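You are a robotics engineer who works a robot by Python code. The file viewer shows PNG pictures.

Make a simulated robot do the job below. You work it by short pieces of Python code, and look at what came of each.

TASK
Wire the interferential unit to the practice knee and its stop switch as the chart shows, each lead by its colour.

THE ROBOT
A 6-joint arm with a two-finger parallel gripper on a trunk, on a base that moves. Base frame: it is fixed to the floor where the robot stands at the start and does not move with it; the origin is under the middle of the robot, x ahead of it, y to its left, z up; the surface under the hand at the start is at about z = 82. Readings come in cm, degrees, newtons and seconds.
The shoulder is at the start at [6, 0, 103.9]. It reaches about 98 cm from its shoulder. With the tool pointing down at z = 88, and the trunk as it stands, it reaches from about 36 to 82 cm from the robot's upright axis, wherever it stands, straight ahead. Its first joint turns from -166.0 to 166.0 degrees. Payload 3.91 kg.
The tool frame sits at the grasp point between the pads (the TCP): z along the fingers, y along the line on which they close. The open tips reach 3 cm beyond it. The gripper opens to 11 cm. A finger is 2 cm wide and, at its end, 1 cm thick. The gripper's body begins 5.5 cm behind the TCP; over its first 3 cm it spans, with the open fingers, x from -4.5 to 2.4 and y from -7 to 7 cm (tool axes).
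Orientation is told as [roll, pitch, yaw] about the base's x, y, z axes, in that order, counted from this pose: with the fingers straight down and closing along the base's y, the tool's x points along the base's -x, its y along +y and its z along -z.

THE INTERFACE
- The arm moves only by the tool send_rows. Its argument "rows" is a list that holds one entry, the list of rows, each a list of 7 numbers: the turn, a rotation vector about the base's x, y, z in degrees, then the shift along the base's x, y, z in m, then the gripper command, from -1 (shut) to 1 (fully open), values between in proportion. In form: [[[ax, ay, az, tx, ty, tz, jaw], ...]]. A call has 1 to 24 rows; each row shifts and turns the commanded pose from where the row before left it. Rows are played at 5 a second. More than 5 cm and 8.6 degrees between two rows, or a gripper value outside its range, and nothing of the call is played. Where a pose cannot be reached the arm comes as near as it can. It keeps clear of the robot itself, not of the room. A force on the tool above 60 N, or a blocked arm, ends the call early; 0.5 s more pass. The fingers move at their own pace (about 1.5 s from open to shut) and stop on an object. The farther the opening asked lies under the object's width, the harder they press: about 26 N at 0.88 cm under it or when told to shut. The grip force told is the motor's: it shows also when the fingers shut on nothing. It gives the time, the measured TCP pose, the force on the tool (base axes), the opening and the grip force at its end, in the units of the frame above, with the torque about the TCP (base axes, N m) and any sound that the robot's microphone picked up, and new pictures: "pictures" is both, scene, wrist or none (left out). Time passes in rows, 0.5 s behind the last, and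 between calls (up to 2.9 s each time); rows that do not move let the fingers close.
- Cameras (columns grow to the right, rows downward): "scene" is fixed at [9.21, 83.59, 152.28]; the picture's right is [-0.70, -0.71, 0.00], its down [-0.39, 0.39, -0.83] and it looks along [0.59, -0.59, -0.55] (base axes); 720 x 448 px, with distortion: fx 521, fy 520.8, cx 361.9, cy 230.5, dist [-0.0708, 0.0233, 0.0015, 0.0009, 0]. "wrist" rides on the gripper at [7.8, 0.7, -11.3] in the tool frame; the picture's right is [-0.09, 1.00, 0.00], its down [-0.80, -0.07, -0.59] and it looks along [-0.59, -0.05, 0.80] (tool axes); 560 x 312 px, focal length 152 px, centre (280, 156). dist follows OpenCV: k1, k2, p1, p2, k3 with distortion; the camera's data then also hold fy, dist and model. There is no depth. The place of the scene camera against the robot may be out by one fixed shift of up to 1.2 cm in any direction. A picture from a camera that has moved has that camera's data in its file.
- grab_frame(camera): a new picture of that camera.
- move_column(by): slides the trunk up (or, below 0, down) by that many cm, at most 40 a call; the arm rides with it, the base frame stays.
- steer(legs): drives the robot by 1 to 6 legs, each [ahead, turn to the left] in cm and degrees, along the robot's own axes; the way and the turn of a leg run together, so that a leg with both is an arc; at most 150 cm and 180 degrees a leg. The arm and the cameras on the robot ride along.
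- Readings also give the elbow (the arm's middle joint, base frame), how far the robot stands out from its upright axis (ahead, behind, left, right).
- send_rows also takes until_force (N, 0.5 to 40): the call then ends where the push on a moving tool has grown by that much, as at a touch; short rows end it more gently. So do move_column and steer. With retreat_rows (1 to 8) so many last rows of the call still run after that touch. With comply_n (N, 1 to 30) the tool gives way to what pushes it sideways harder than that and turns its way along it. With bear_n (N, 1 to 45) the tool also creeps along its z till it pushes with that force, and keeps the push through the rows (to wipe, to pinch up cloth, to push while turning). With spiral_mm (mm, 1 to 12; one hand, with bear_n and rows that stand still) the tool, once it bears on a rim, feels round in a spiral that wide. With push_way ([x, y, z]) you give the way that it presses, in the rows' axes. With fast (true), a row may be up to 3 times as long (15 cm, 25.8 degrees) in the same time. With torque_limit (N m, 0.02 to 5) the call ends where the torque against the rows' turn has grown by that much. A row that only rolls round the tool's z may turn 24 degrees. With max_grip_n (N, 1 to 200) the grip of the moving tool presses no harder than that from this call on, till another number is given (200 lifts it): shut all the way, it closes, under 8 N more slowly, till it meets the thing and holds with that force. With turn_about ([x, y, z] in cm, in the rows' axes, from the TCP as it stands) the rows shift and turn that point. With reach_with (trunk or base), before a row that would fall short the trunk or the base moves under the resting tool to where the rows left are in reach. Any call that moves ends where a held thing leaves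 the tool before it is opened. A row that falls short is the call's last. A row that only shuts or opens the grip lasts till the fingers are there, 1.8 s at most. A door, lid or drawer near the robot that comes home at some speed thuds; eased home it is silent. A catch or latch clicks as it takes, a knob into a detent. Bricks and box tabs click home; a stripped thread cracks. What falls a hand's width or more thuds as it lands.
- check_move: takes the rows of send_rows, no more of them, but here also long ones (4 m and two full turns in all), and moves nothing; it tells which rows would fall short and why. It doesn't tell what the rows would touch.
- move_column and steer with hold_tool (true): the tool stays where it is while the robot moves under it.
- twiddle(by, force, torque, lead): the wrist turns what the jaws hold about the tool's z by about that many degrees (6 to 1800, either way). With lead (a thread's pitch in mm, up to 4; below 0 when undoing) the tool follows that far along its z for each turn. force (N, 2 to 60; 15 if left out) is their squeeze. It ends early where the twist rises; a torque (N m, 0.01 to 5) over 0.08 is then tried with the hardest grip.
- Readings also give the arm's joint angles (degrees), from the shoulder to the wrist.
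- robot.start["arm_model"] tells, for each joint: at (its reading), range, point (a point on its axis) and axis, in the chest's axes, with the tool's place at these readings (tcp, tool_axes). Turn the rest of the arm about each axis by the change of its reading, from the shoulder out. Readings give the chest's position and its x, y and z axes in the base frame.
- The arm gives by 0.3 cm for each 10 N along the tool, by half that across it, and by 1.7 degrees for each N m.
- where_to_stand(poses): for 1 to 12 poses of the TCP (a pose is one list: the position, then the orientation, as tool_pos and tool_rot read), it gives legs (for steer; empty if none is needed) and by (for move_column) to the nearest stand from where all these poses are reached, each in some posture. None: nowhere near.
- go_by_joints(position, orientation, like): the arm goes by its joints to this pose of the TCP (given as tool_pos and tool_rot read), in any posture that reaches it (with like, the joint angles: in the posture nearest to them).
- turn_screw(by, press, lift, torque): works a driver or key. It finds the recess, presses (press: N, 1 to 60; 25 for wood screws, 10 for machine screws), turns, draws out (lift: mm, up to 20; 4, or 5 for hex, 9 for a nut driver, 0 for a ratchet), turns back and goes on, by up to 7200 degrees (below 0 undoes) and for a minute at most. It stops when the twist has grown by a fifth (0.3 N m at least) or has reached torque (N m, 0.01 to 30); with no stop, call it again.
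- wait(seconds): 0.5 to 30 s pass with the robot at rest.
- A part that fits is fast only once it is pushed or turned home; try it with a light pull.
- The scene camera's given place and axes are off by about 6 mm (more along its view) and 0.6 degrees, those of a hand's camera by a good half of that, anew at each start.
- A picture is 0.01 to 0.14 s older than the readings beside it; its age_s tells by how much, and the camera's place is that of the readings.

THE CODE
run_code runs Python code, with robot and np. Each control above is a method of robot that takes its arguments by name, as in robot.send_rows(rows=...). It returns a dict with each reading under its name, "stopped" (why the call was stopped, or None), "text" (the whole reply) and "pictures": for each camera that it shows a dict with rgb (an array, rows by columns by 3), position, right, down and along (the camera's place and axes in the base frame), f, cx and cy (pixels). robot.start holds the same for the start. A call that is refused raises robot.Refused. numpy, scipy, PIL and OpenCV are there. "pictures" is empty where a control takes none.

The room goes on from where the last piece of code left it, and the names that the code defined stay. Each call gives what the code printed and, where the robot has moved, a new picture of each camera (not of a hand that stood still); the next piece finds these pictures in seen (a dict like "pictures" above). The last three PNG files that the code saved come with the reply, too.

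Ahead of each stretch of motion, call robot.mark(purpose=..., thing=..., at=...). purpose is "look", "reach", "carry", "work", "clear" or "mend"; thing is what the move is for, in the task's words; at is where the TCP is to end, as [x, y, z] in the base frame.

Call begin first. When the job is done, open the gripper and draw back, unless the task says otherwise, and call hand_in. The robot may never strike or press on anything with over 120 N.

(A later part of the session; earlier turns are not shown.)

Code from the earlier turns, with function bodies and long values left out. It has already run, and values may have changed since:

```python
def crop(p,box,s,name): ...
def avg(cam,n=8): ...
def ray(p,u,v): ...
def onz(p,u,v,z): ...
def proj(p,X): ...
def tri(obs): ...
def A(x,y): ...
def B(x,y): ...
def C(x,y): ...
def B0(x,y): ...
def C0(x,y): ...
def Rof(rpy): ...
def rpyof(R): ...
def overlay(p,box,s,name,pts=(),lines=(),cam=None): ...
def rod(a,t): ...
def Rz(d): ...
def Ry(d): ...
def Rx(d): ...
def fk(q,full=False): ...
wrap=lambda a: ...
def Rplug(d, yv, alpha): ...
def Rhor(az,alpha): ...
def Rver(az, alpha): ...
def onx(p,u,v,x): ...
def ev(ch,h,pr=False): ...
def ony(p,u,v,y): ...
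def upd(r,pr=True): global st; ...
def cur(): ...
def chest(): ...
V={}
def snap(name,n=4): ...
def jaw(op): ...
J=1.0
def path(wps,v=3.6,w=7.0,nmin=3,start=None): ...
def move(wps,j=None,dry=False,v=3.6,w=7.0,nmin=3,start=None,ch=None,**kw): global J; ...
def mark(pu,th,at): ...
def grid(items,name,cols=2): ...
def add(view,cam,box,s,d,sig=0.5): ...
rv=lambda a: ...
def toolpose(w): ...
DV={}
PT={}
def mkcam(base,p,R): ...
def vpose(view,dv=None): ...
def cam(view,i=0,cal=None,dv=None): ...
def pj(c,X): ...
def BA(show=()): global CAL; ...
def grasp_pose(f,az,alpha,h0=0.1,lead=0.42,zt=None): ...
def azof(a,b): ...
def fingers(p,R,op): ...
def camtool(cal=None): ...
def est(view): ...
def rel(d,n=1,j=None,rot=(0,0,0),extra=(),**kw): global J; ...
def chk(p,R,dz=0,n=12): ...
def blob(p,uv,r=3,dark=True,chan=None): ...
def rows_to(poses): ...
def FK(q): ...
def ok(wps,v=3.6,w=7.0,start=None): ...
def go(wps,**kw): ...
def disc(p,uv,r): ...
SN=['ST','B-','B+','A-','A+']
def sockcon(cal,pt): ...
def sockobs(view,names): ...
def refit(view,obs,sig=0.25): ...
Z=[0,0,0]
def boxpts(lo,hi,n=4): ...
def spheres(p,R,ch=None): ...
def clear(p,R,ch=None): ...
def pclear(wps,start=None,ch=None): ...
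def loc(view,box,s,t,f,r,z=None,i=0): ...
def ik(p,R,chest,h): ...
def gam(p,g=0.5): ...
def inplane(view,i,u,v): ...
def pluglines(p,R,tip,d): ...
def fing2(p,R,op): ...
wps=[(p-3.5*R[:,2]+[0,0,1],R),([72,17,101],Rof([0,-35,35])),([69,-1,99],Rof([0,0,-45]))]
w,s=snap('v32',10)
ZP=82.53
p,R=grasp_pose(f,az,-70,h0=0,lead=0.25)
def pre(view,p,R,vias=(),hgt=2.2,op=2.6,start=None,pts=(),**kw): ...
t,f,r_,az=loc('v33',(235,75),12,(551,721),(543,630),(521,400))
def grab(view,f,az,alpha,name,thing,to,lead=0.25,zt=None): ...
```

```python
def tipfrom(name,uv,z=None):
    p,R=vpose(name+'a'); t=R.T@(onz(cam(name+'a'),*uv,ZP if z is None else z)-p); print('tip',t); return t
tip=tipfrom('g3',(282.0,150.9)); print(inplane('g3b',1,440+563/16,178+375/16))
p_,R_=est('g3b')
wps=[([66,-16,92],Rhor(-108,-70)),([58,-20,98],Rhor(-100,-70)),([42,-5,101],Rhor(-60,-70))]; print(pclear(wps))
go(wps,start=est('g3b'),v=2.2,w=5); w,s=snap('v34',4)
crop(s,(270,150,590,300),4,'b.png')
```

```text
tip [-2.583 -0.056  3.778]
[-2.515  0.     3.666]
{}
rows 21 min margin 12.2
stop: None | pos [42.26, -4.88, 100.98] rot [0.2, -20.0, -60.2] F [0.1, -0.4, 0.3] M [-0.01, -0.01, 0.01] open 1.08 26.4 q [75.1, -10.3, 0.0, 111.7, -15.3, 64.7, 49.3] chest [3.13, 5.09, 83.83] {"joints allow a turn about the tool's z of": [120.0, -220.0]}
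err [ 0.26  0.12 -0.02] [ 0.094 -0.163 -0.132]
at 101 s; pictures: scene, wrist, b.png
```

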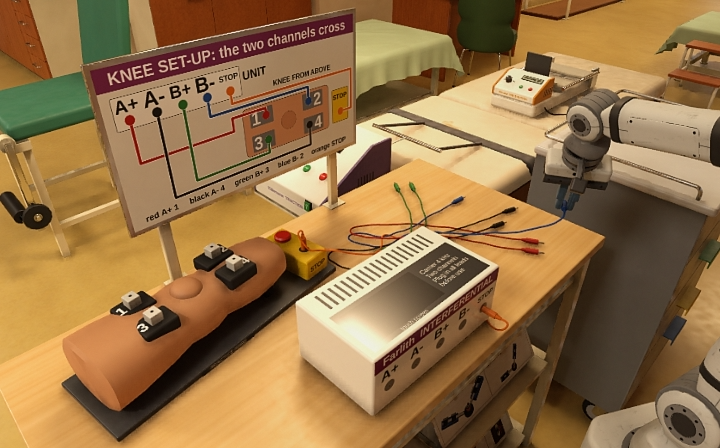

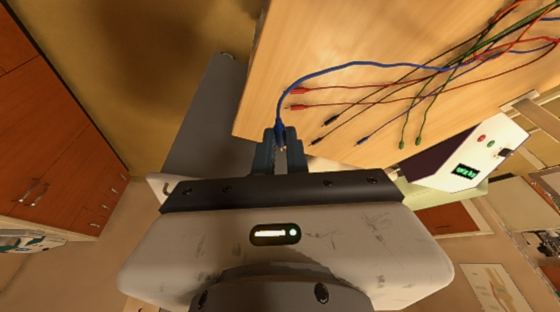

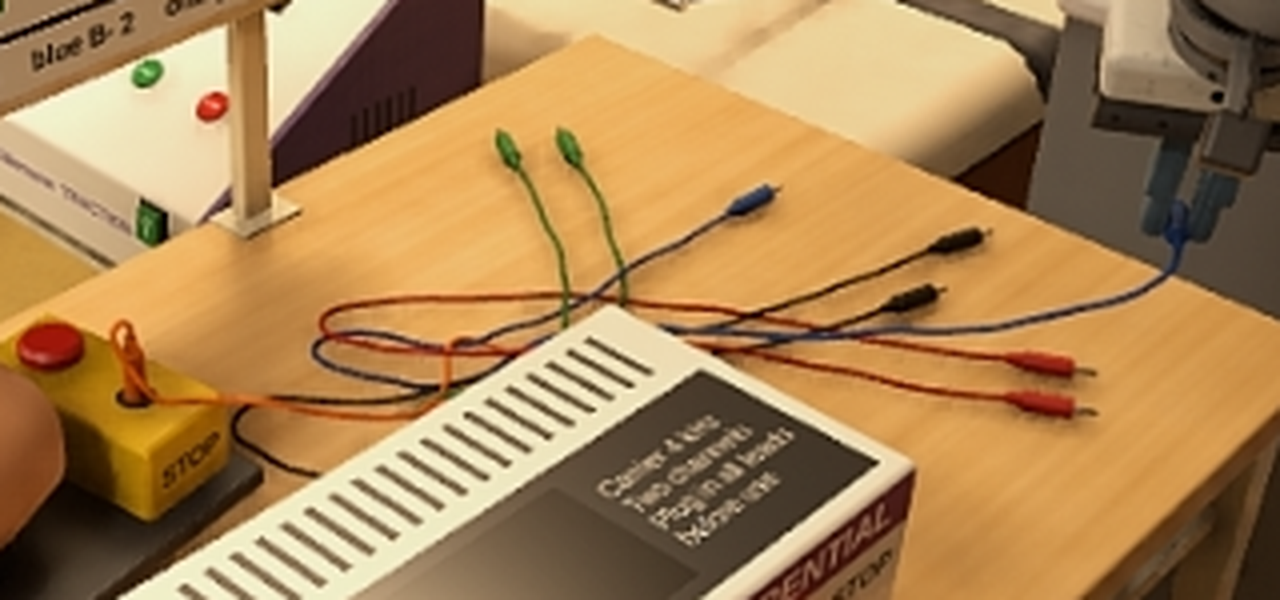

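```python
tip=np.array([-2.55,-0.04,3.73])
R=Rhor(0,-70); p=PT['hB-']-[1.0,0,0]-R@tip
wps=[([38.5,12,100],Rhor(-20,-70)),([37,23.5,95.5],R),(p,R)]; print(pclear(wps))
go(wps,start=est('v34'),v=2.4,w=5.5)
def ucheck(view,k,tip,names):
    w,s=snap(view,8)
    if names: refit(view,sockobs(view,names))
    p,R=vpose(view); d=PT['h'+k]-p-R@tip; print('hole-tip',d,rpyof(R))
    overlay(gam(w,.7),(230,85,345,180),10,'a.png',pts=[PT['h'+k],p+R@tip],cam=cam(view))
    u,v=pj(cam(view,1),PT['h'+k]).round().astype(int); box=(u-25,v-30,u+55,v+40); print(box)
    overlay(gam(s,.8),box,13,'b.png',pts=[PT['h'+k],p+R@tip],cam=cam(view,1)); return d
d=ucheck('v35','B-',tip,SN[2:])
```

```text
{'unit': (2.9, 'body')}
rows 18 min margin 1.1
stop: None | pos [38.17, 25.29, 89.58] rot [-0.5, -20.0, 0.3] F [0.0, 0.0, -0.6] M [-0.06, -0.01, 0.0] open 1.08 26.0 q [28.1, -12.1, 0.0, 131.7, -15.2, 44.5, 40.5] chest [3.14, 5.09, 83.83] {"joints allow a turn about the tool's z of": [130.0, -210.0]}
err [-0.06  -0.043  0.099] [-0.47  -0.001  0.129]
hB+ [332.476 152.476] [-0.202  0.169]
hA- [383.638 149.272] [-0.112  0.106]
hA+ [436.777 145.998] [0.118 0.081]
dv [ 0.008  0.021 -0.021 -0.007  0.002 -0.013]
hole-tip [ 1.069  0.062 -0.037] [ -0.494 -19.975   0.271]
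(np.int64(437), np.int64(296), np.int64(517), np.int64(366))
at 105 s; pictures: scene, wrist, a.png, b.png
```

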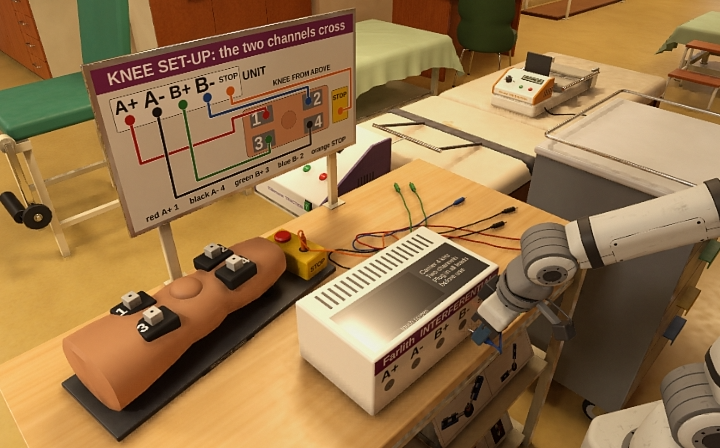

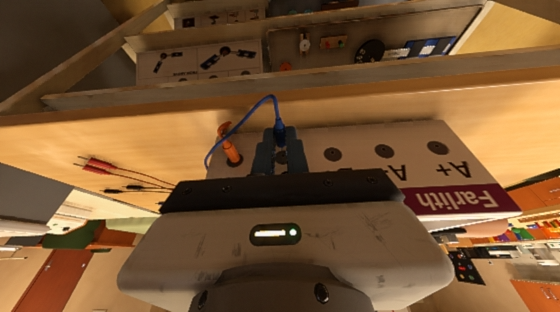

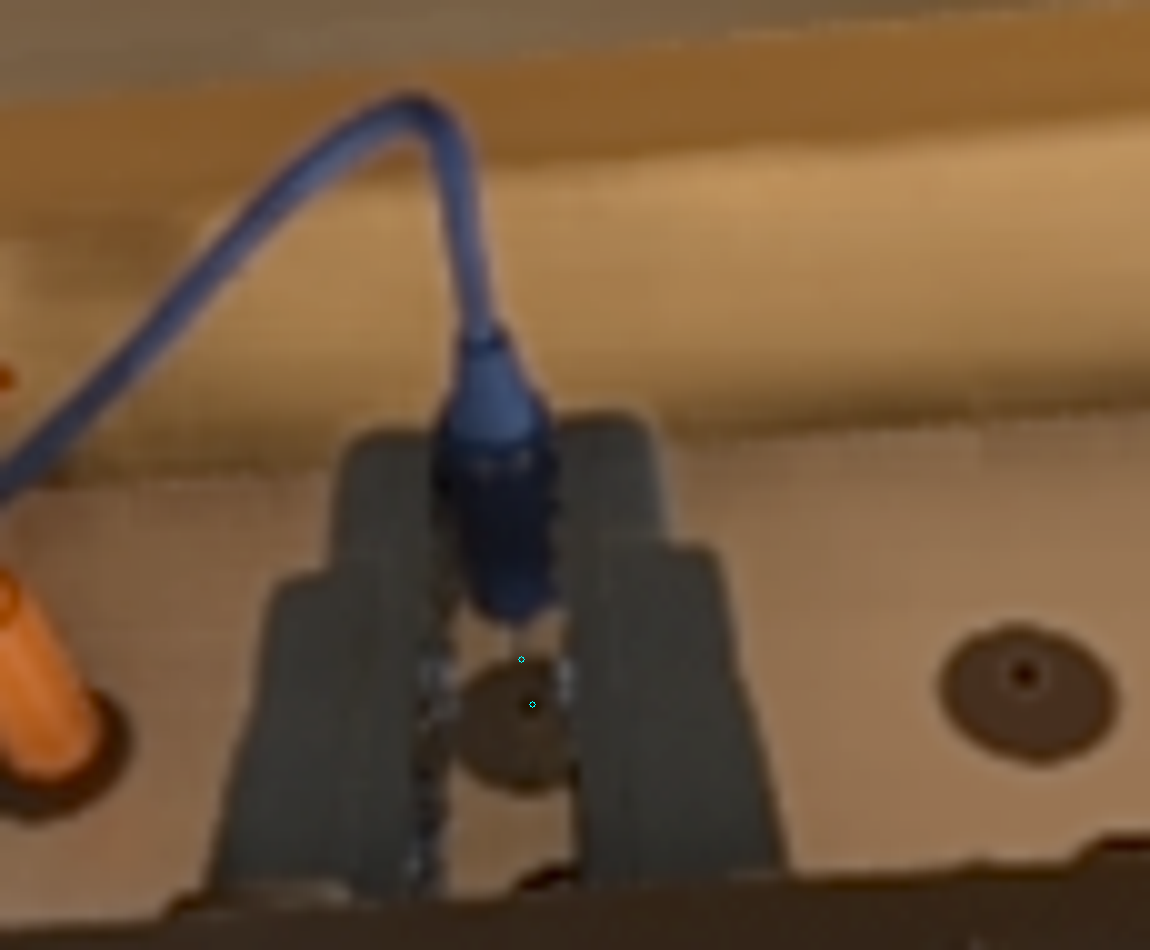

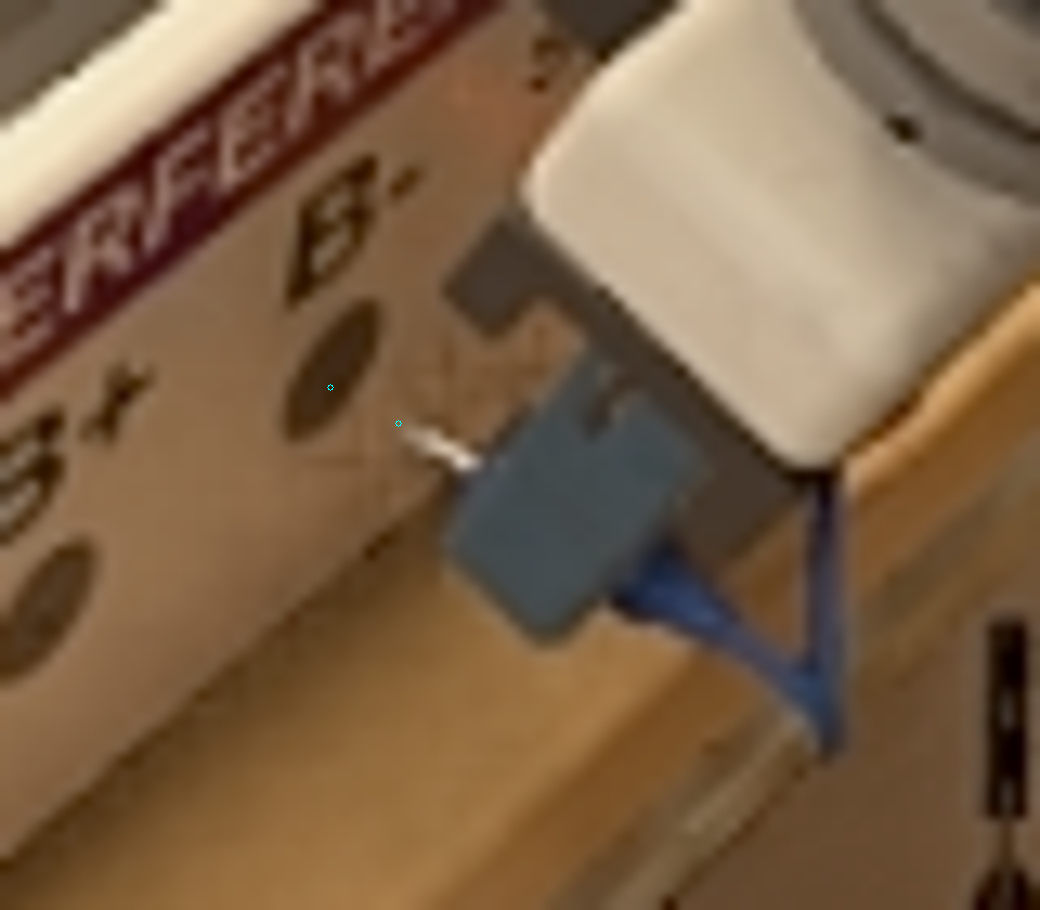

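```python
for v in ('v13','v15'):
    DV.pop(v,None); refit(v,sockobs(v,SN[1:])); p,R=vpose(v); print(v,PT['hST']-p-R@PT['@t1'],PT['@t1'],'pivot z',(p+R@(PT['@t1']+3.25*np.array([.94,0,-.342])))[2],PT['hST'][2])
w=V['v35'][0]; c=cam('v35'); H=PT['hST']
ring=lambda x,r:[H+[x,r*np.cos(a),r*np.sin(a)] for a in np.linspace(0,2*np.pi,25)]
overlay(gam(w,.7),(205,120,255,175),18,'a.png',lines=[ring(0,.55),ring(-2.8,.55)],cam=c)
overlay(V['v17'][1],(470,295,515,335),22,'b.png',lines=[ring(0,.55),ring(-2.8,.55)],cam=cam('v17',1))
```

```text
hB- [333.748 145.867] [-0.128 -0.33 ]
hB+ [386.953 141.953] [-0.196 -0.479]
hA- [441.956 137.964] [-0.277 -0.556]
hA+ [498.685 133.9  ] [-0.563 -0.576]
dv [ 0.008  0.003  0.049  0.05  -0.006 -0.003]
v13 [-0.046 -0.002  0.045] [-2.487 -0.013  3.962] pivot z 86.8162595474654 86.84638454202268
hB- [335.863 138.557] [0.421 0.415]
hB+ [392.294 134.486] [0.579 0.332]
hA- [450.525 130.169] [0.646 0.157]
hA+ [510.877 125.888] [0.819 0.158]
dv [-0.006 -0.034 -0.045  0.     0.003 -0.025]
v15 [-1.358 -0.023  0.111] [-2.487 -0.013  3.962] pivot z 87.07878281960038 86.84638454202268
at 105 s; pictures: a.png, b.png
```

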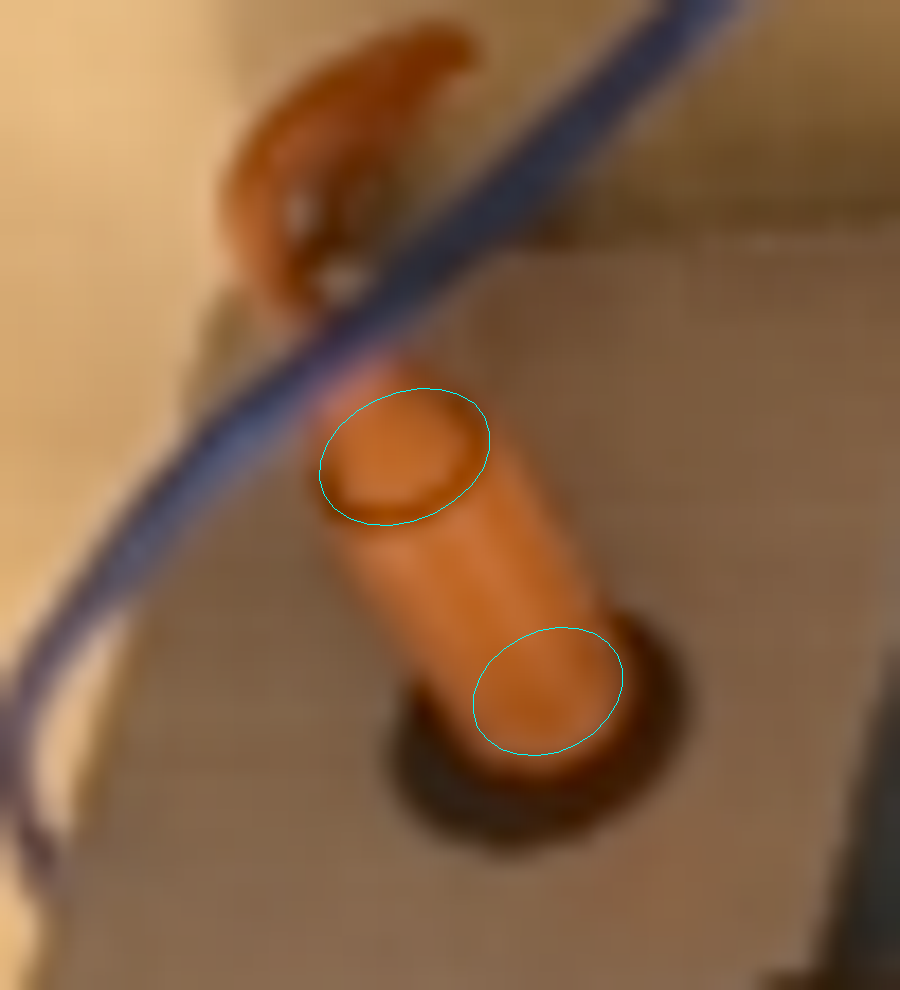

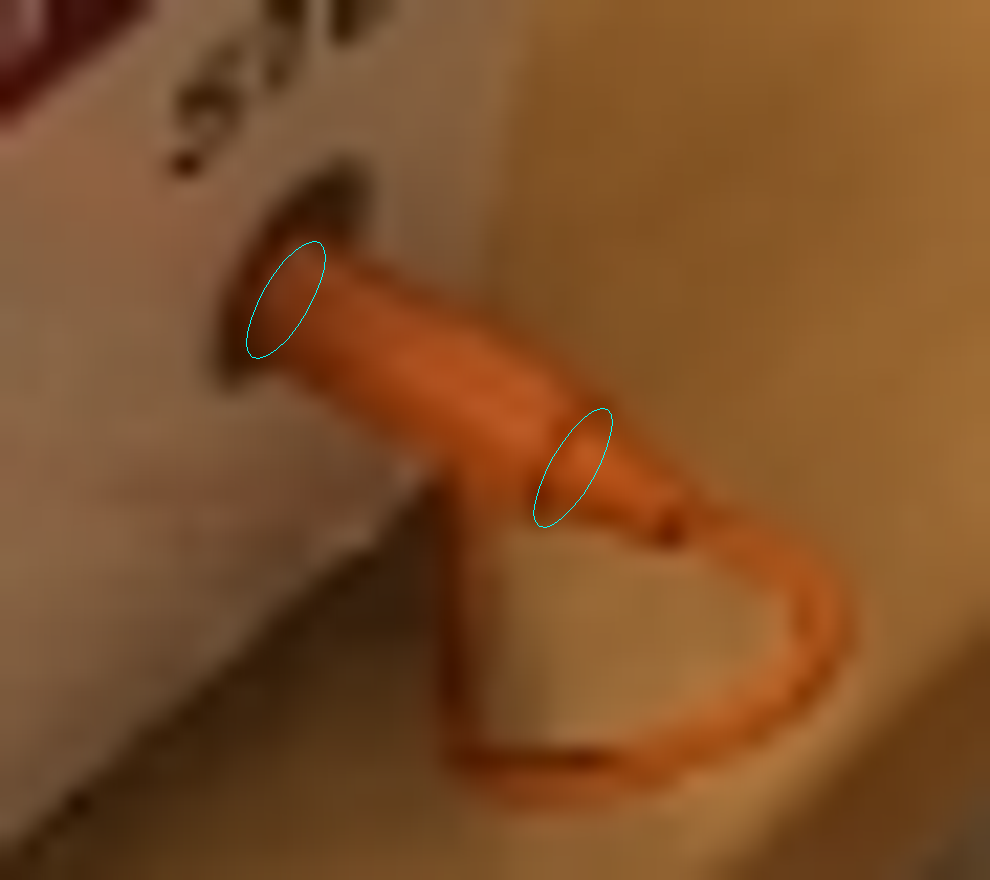

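```python
def depth(view,k,tip,names):
    w,s=snap(view,4)
    if names: refit(view,sockobs(view,names))
    p,R=vpose(view); d=PT[k]-p-R@tip; print('hole-tip',d); return d
p,R=cur(); mark('work','blue plug into B- of the unit',p+d+[1.35,0,0])
rows=[[0.25,0,-0.13,0.0035,0.0003,0.0001,J]]*2+[[0,0,0,0.0013,0,0,J]]*15
upd(robot.send_rows(rows=[rows],until_force=7))
d=depth('v36','hB-',tip,SN[2:])
grid([(gam(V['v35'][0],.7),(250,100,310,170),10),(gam(V['v36'][0],.7),(250,100,310,170),10)],'a.png')
```

```text
stop: stopped in row 15: the force on the tool changed by as much as was asked; the commanded pose now lies on the row's line, as far along as the tool got | pos [40.31, 25.22, 89.58] rot [0.3, -20.0, -0.2] F [0.9, -0.8, 0.1] M [0.0, -0.05, 0.0] open 1.08 26.0 q [30.3, -9.9, 0.0, 129.5, -13.7, 43.4, 37.7] chest [3.15, 5.09, 83.82] {"joints allow a turn about the tool's z of": [130.0, -210.0], 'stopped in row 15': "the force on the tool changed by as much as was asked; the commanded pose now lies on the row's line, as far along as the tool got"}
hB+ [335.366 141.901] [-0.999  0.733]
hA- [391.126 137.701] [-1.11   0.838]
hA+ [448.686 133.259] [-1.422  0.848]
dv [-0.079  0.087 -0.027 -0.003  0.009  0.04 ]
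hole-tip [-0.908  0.017 -0.068]
at 108 s; pictures: scene, wrist, a.png
```

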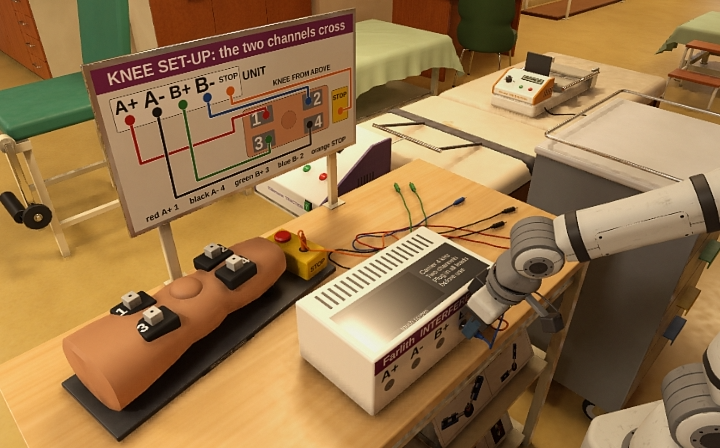

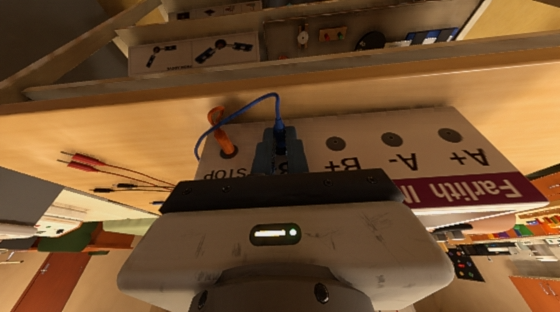

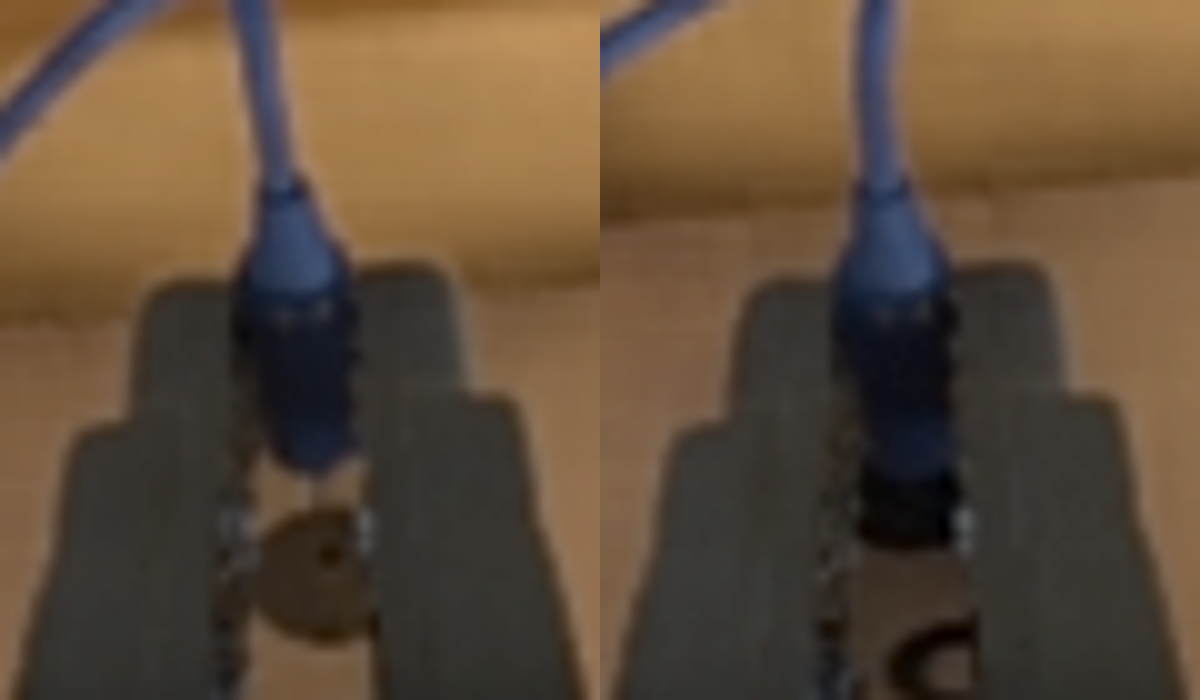

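```python
r=rel([0.78,0,0],5,extra=[Z]*2)
d=depth('v37','hB-',tip,SN[2:])
```

```text
stop: None | pos [40.71, 25.26, 89.5] rot [0.2, -19.7, 0.0] F [-8.5, 0.9, 4.1] M [-0.02, 0.1, 0.06] open 1.08 25.8 q [31.0, -8.9, 0.0, 128.7, -13.1, 43.5, 36.6] chest [3.1, 5.13, 83.83] {'mean force': [-8.35, 1.17, 3.71], "joints allow a turn about the tool's z of": [130.0, -210.0], 'heard': 'snap'}
hB+ [336.336 139.041] [-0.645 -0.099]
hA- [393.457 134.892] [-0.647  0.09 ]
hA+ [452.563 130.248] [-0.714 -0.067]
dv [-0.009  0.054  0.016  0.006 -0.     0.005]
hole-tip [-1.418  0.012 -0.06 ]
at 110 s; pictures: scene, wrist
```

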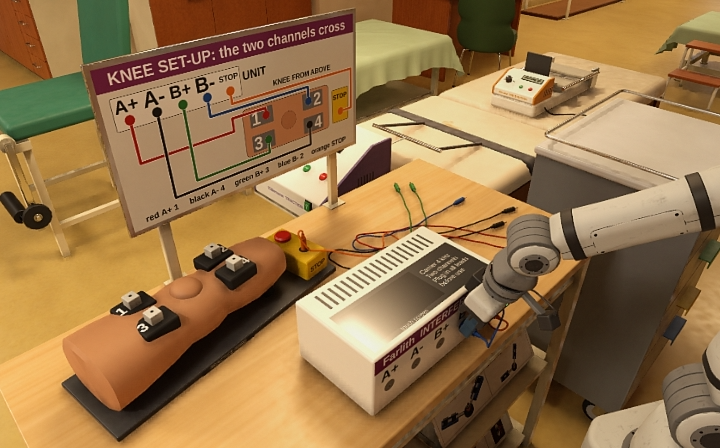

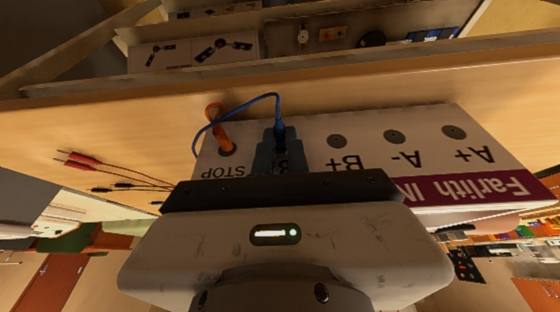

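```python
r=rel([-0.4,0,0.03],2,extra=[Z]*3)
d=depth('v38','hB-',tip,SN[2:])
assert d[0]<-1.3 and r['mean force'][0]>1.2
def release_unit(thing):
    p,R=cur(); mark('clear',thing,p+[-1.5,0,4]); rel([0.06,0,0],1,j=jaw(2.5),extra=[Z,Z]); return cur()
p,R=release_unit('blue plug in B-')
mark('reach','green lead, plug for the unit',[86,-7,85])
wps=[(p+[-1.2,0,4],R),([43,16,101],Rof([0,-14,0])),([68,3,103],Rof([0,-3,-10]))]; print(pclear(wps))
go(wps,v=3.4); w,s=snap('v39',10)
crop(w,(140,0,460,190),4,'a.png'); crop(s,(270,170,560,290),5,'b.png'); crop(w,(250,10,390,140),9,'c.png')
```

```text
stop: None | pos [40.68, 25.26, 89.48] rot [0.3, -20.1, -0.2] F [3.5, -0.2, 0.9] M [0.01, -0.1, 0.0] open 1.08 25.6 q [30.7, -9.3, 0.0, 129.1, -13.7, 43.1, 37.3] chest [3.22, 5.05, 83.84] {'mean force': [2.38, 0.14, 0.07], "joints allow a turn about the tool's z of": [130.0, -210.0]}
hB+ [336.391 139.082] [-0.303 -0.137]
hA- [393.448 134.911] [-0.486  0.072]
hA+ [452.57  130.326] [-0.668  0.019]
dv [-0.02   0.024  0.025  0.006 -0.     0.022]
hole-tip [-1.43  -0.003 -0.048]
stop: None | pos [40.68, 25.26, 89.46] rot [0.3, -20.1, -0.2] F [-0.8, 0.0, 0.4] M [0.06, 0.02, -0.02] open 2.46 0.3 q [30.7, -9.3, 0.0, 129.1, -13.7, 43.0, 37.3] chest [3.2, 5.05, 83.84] {'mean force': [-0.24, -0.31, 0.25], "joints allow a turn about the tool's z of": [130.0, -210.0]}
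{'unit': (1.7, 'body')}
rows 16 min margin 8.3
stop: None | pos [67.96, 2.88, 103.03] rot [0.0, -2.9, -10.0] F [-0.1, -0.4, -0.9] M [0.02, 0.0, 0.0] open 2.46 0.0 q [66.0, 32.7, 0.0, 50.5, -0.2, 93.8, 3.3] chest [3.2, 5.04, 83.84] {"joints allow a turn about the tool's z of": [160.0, -170.0]}
err [-0.04 -0.12  0.03] [ 0.017  0.098 -0.   ]
at 116 s; pictures: scene, wrist, a.png, b.png, c.png
```

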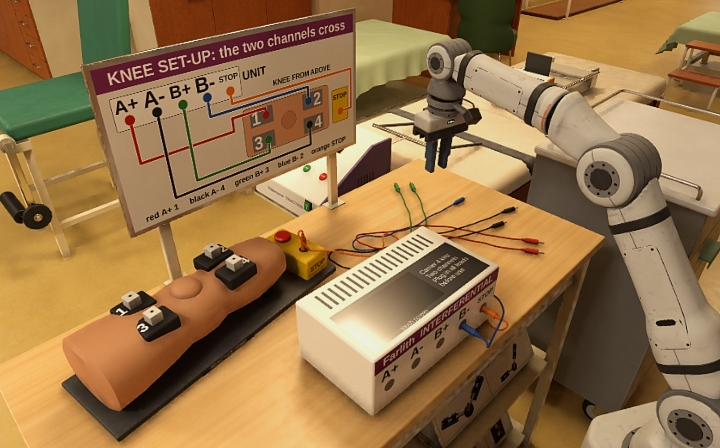

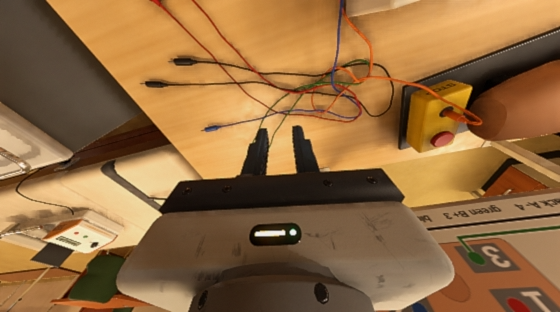

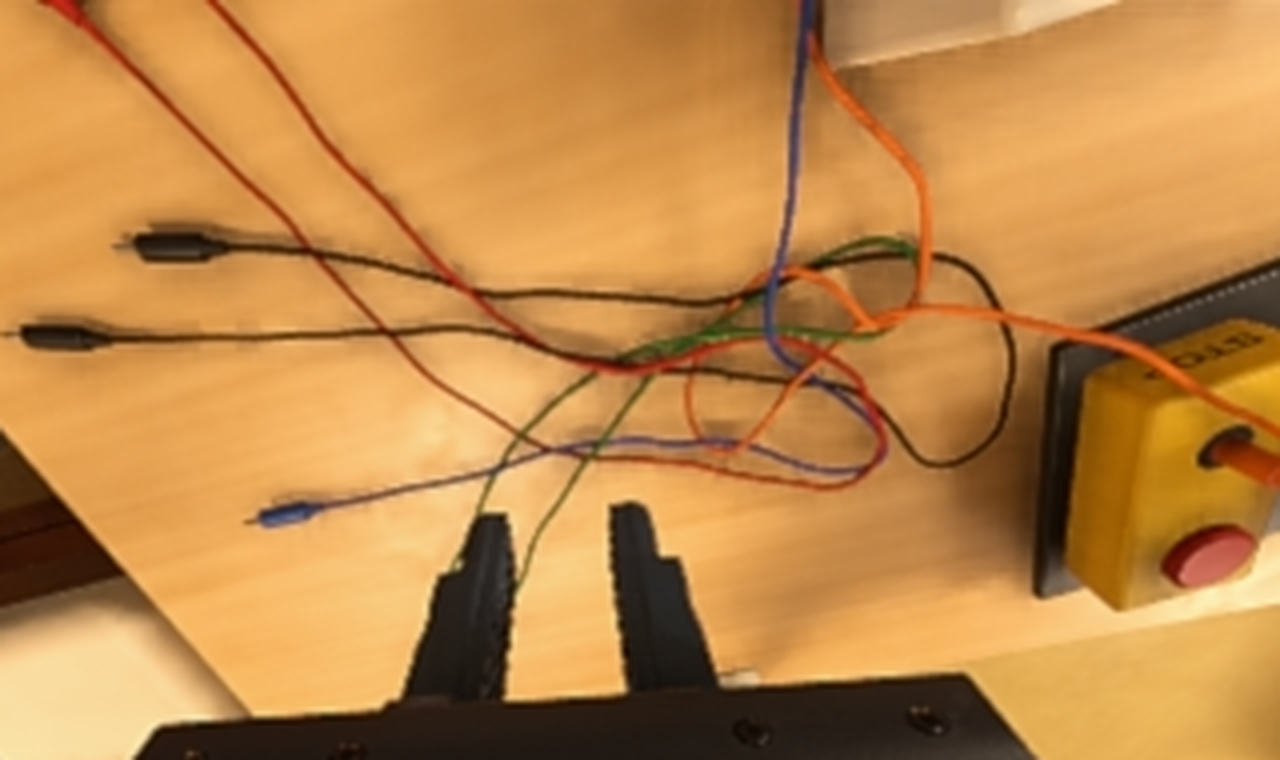

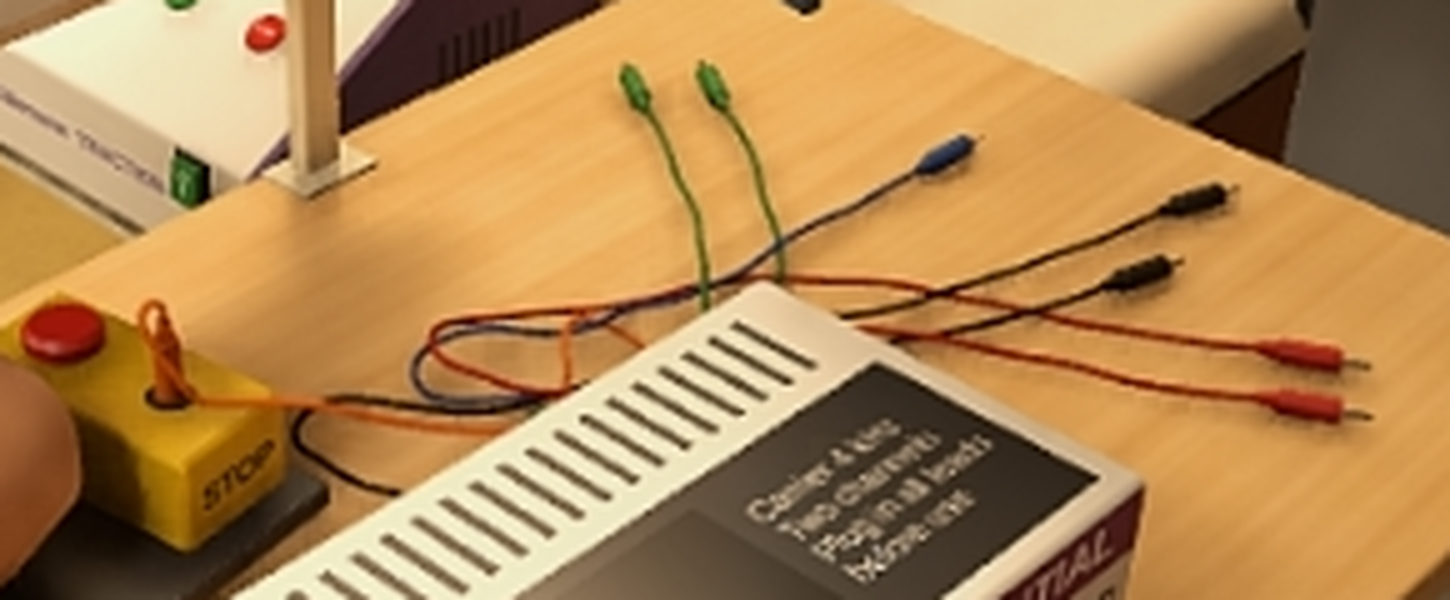

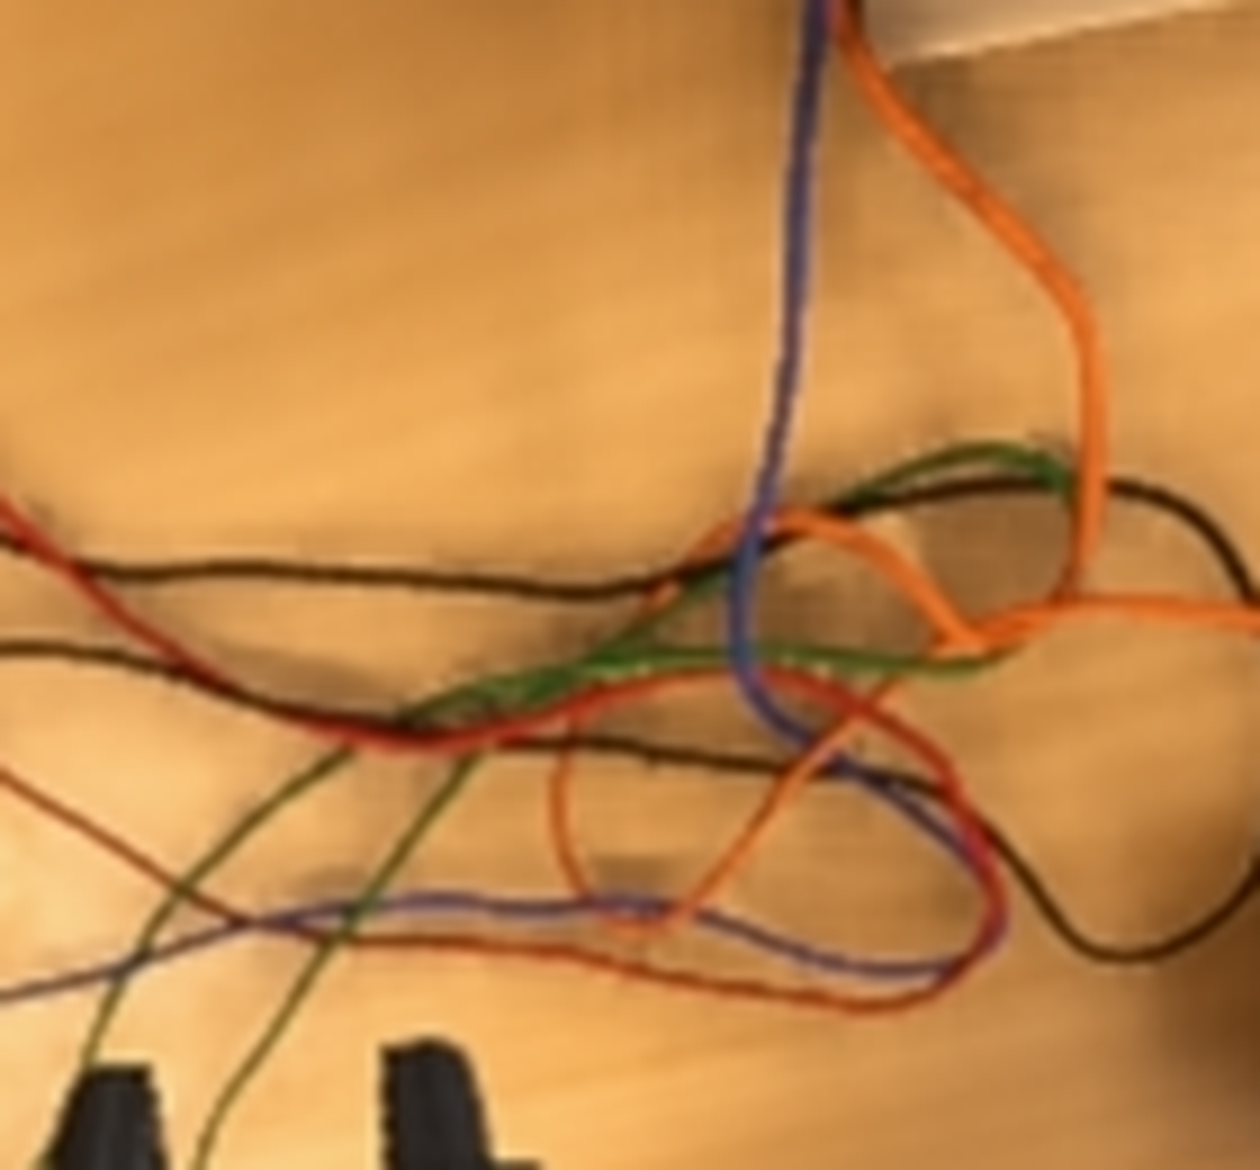

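```python
t,f,r_,az=loc('v39',(270,170),5,(622,58),(627,70),(646,110),i=1)
c_,h=chest()
for al in (-50,-55,-60):
    p,R=grasp_pose(f,az,al,h0=0,lead=0.25); print(al,ik(p+[0,0,2.2],R,c_,h),clear(p,R)); R=Rhor(0,al); print(ik(PT['hB+']-[4.5,0,0]-2.6*R[:,2],R,c_,h),ik(PT['hB+']-[5,5,-8]-2.6*R[:,2],R,c_,h))
p,R=grasp_pose(f,az,-55,h0=0,lead=0.25)
mark('reach','green lead, plug for the unit',p)
pre('v40',p,R,start=est('v39'),pts=[t,f,r_],v=3)
```

```text
t,f,r [ 91.2   -10.339  82.53 ] [90.108 -9.542 82.53 ] [86.504 -7.062 82.53 ] az -34.90066121585973 len 1.3517118399123171 5.726391007781087
-50 (array([ 67.976,  53.196,  45.708, -23.19 ,  46.586,  37.246]), np.float64(10.411770437027101)) {'table': (4.3, 'cam'), 'chart': (5.8, 'body')}
(array([  8.632, -11.611, 138.622, -53.608,  38.273,  90.083]), np.float64(8.378011288790447)) (array([ 15.413, -23.553, 134.169, -38.891,  45.423,  66.092]), np.float64(-1.0534909225627445))
-55 (array([ 68.527,  57.257,  36.008, -17.613,  55.813,  31.782]), np.float64(5.397375700643565)) {'table': (5.7, 'cam'), 'chart': (5.5, 'body')}
(array([ 11.126, -11.115, 136.006, -43.364,  38.64 ,  79.087]), np.float64(10.993880511121802)) (array([ 18.004, -22.147, 131.285, -30.978,  47.591,  57.97 ]), np.float64(0.35343573625787883))
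-60 (array([ 69.093,  66.545,  15.77 , -13.097,  70.601,  26.688]), np.float64(0.18204292252026733)) {'unit': (5.2, 'upper'), 'chart': (5.3, 'body')}
(array([ 13.58 , -10.245, 133.343, -33.848,  40.155,  68.945]), np.float64(12.254503132349853)) (array([ 20.495, -20.476, 128.412, -24.076,  50.479,  50.919]), np.float64(2.0236362130743686))
{'chart': (5.0, 'body')}
rows 12 min margin 5.4
stop: None | pos [87.96, -7.92, 87.26] rot [0.0, -34.9, -35.0] F [0.4, 0.4, -0.8] M [0.01, 0.0, 0.01] open 2.46 0.1 q [68.3, 57.8, 0.0, 34.8, -17.5, 56.5, 31.8] chest [3.21, 5.04, 83.84] {"joints allow a turn about the tool's z of": [140.0, -200.0]}
err [0.14  0.026 0.059] [ 0.057  0.082 -0.099]
at 119 s; pictures: scene, wrist, a.png
```

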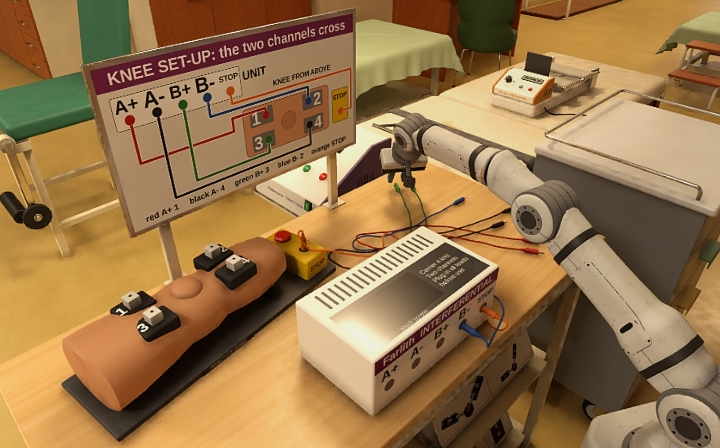

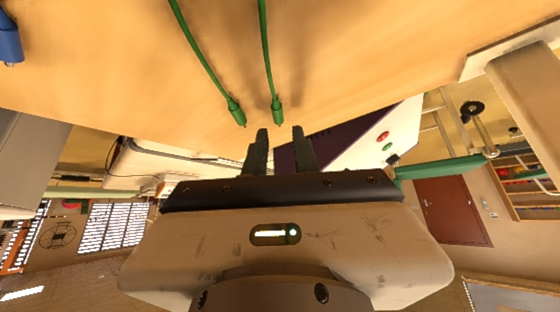

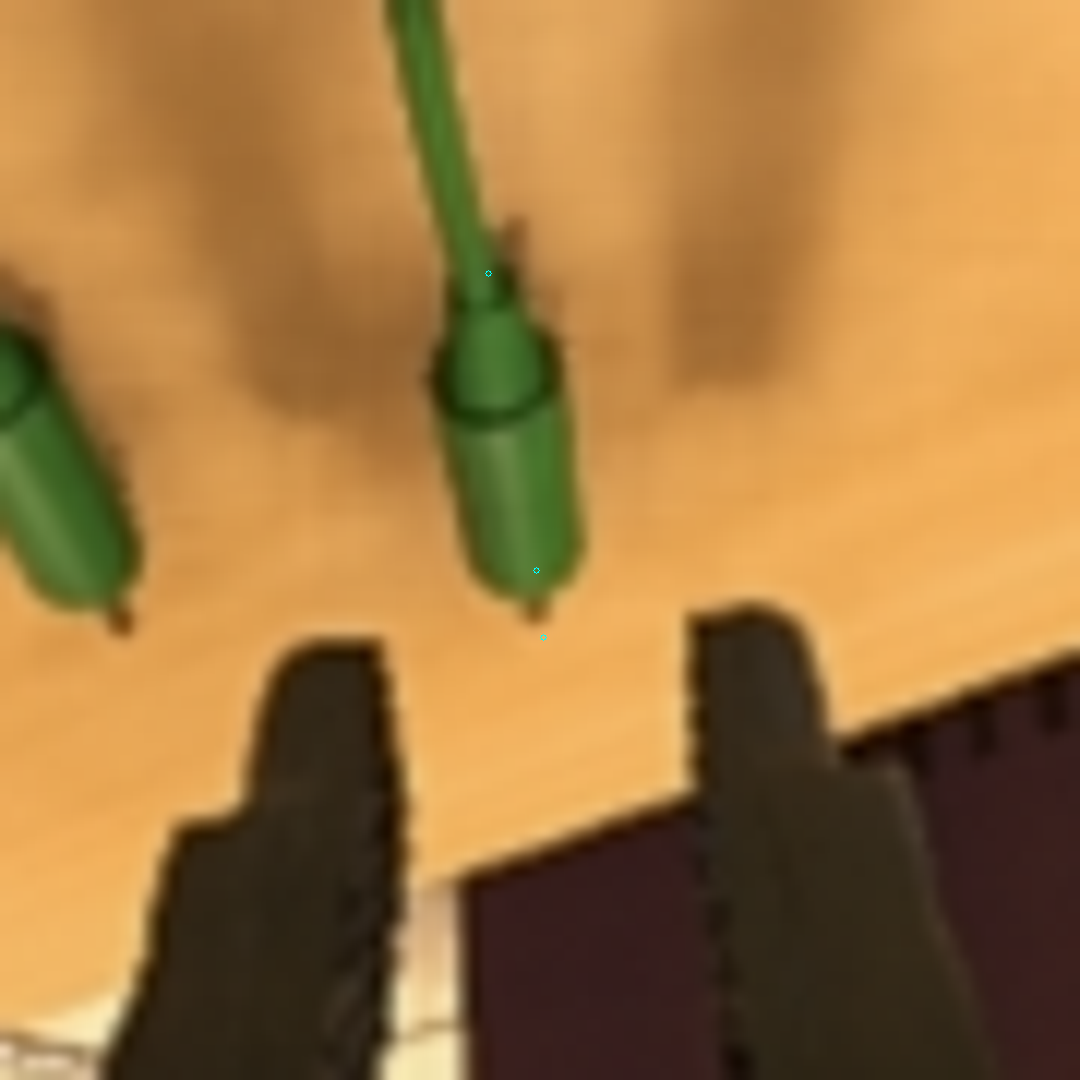

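```python
ZP=82.57
t,f,r_,az=loc('v40',(235,75),12,(537,618),(526,548),(495,372))
grab('v40',f,az,-55,'g4','green lead, plug for the unit',[39,31.5,89.5],lead=0.25)
```

```text
t,f,r [ 90.798 -10.091  82.57 ] [89.678 -9.312 82.57 ] [87.42  -7.774 82.57 ] az -34.44491107360854 len 1.3636126453648387 4.096475731237942
rows 4 min margin 5.2
stop: None | pos [87.35, -7.66, 85.27] rot [0.1, -35.0, -34.5] F [-0.1, -1.1, -0.4] M [-0.03, 0.0, -0.03] open 2.46 0.0 q [68.3, 55.6, 0.0, 42.0, -18.4, 51.6, 33.1] chest [3.2, 5.05, 83.84] {"joints allow a turn about the tool's z of": [140.0, -200.0]}
err [-0.028  0.074 -0.081] [ 0.068 -0.046  0.002]
stop: None | pos [87.39, -7.58, 85.01] rot [0.0, -35.0, -34.5] F [-0.4, -0.1, 0.9] M [-0.04, -0.02, 0.0] open 2.46 0.1 q [68.3, 55.6, 0.0, 42.4, -18.5, 51.1, 33.3] chest [3.2, 5.05, 83.84] {"joints allow a turn about the tool's z of": [140.0, -200.0], 'a touch in row 6; it went on from row 8': ''}
aim [87.378 -7.734 85.001]
stop: None | pos [87.4, -7.76, 85.16] rot [0.0, -35.0, -34.5] F [-0.3, -0.1, 0.2] M [0.02, -0.02, -0.01] open 1.07 25.7 q [68.3, 55.7, 0.0, 42.3, -18.5, 51.3, 33.3] chest [3.21, 5.05, 83.84] {'mean force': [-0.17, -0.03, 0.47], "joints allow a turn about the tool's z of": [140.0, -200.0]}
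stop: None | pos [87.46, -7.72, 86.56] rot [0.0, -35.0, -34.5] F [-0.7, 0.0, 0.4] M [-0.02, 0.0, 0.05] open 1.07 25.9 q [68.3, 55.6, 0.0, 40.1, -17.9, 53.4, 32.3] chest [3.21, 5.05, 83.84] {"joints allow a turn about the tool's z of": [140.0, -200.0]}
scene box (np.int64(366), np.int64(155), np.int64(426), np.int64(205))
at 124 s; pictures: scene, wrist, a.png, b.png
```

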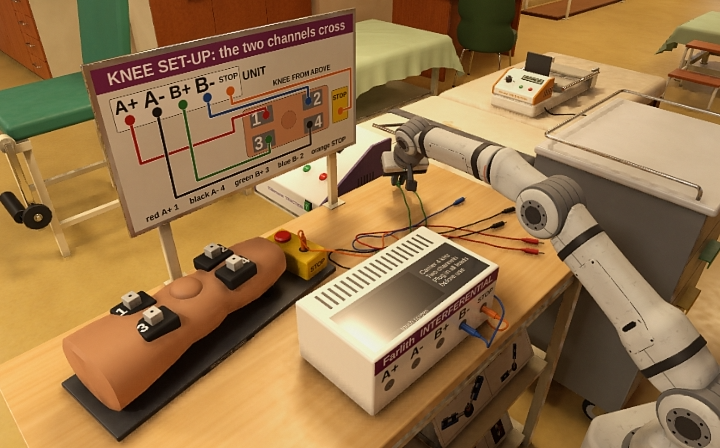

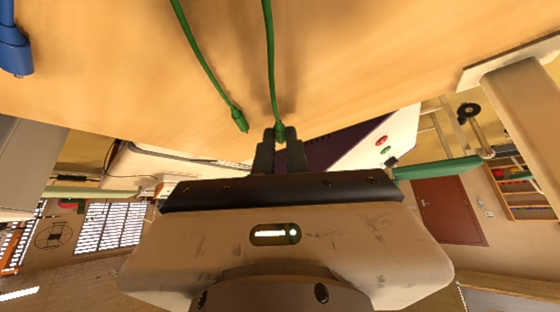

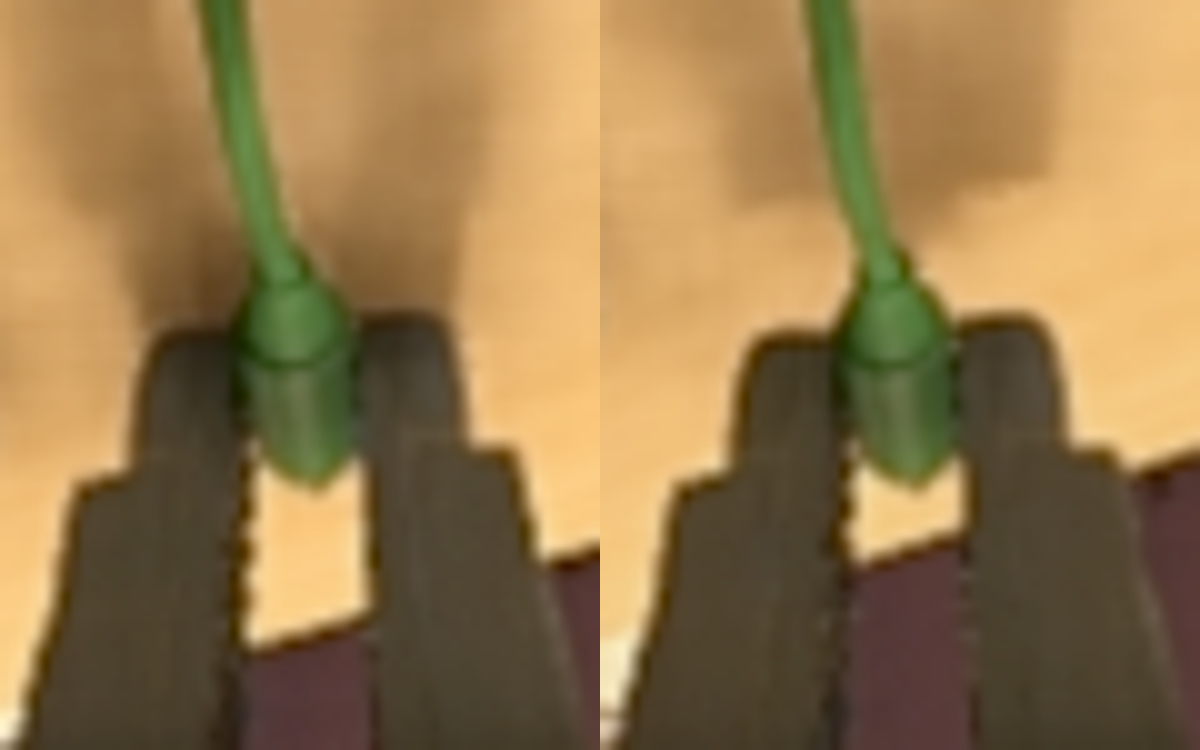

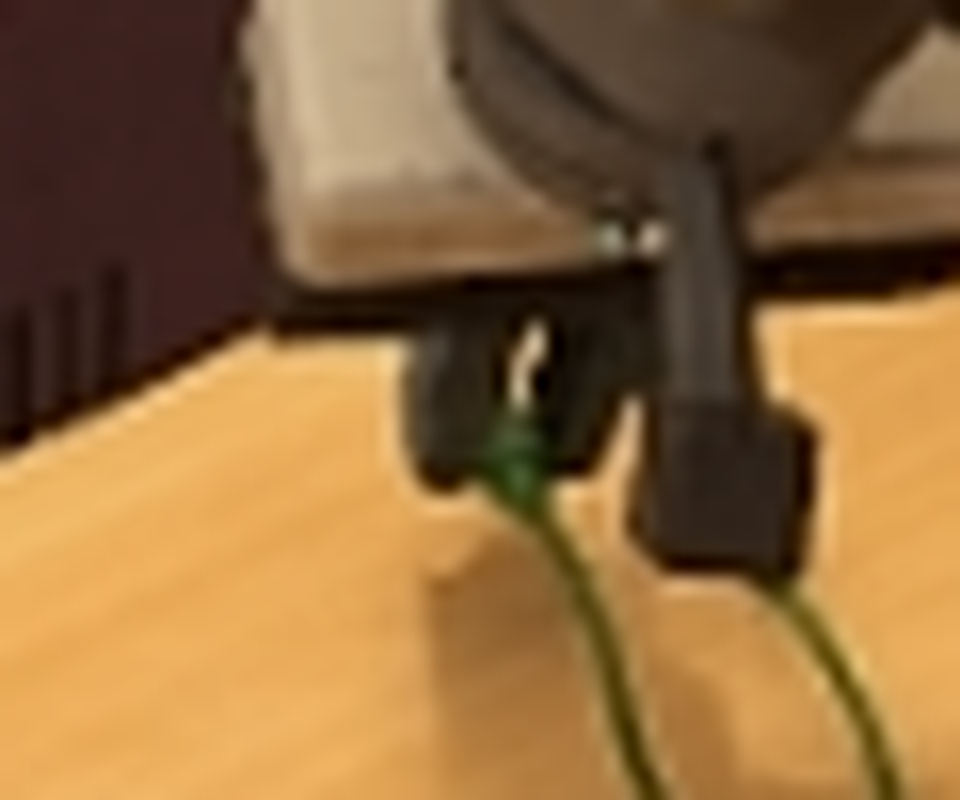

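```python
pa,Ra=vpose('g4a'); pa[2]=85.06; tip=Ra.T@(t-pa); tip[1]=-0.02; print(tip,pj(camtool(),tip),tipfrom('g4',(281.6,144.2)))
wps=[([85,-7,93],Rhor(-34,-55)),([72,-4,101],Rhor(-32,-55)),([48,2,99],Rhor(-25,-55))]; print(pclear(wps))
go(wps,start=est('g4b'),v=2.3,w=5); w,s=snap('v41',4)
crop(s,(270,150,590,300),4,'b.png'); crop(w,(180,60,440,190),5,'a.png')
```

```text
tip [-2.072 -0.057  4.504]
[-2.02  -0.02   4.452] [281.868 144.047] [-2.072 -0.057  4.504]
{'chart': (5.1, 'body')}
rows 23 min margin 7.2
stop: None | pos [47.97, 2.02, 99.01] rot [0.1, -34.9, -25.2] F [0.9, -0.6, 0.3] M [-0.02, -0.03, -0.02] open 1.07 26.1 q [65.3, -12.7, 0.0, 120.7, -17.0, 39.8, 29.2] chest [3.2, 5.05, 83.84] {"joints allow a turn about the tool's z of": [140.0, -200.0]}
err [-0.03  0.02  0.01] [ 0.117  0.056 -0.143]
at 129 s; pictures: scene, wrist, b.png, a.png
```

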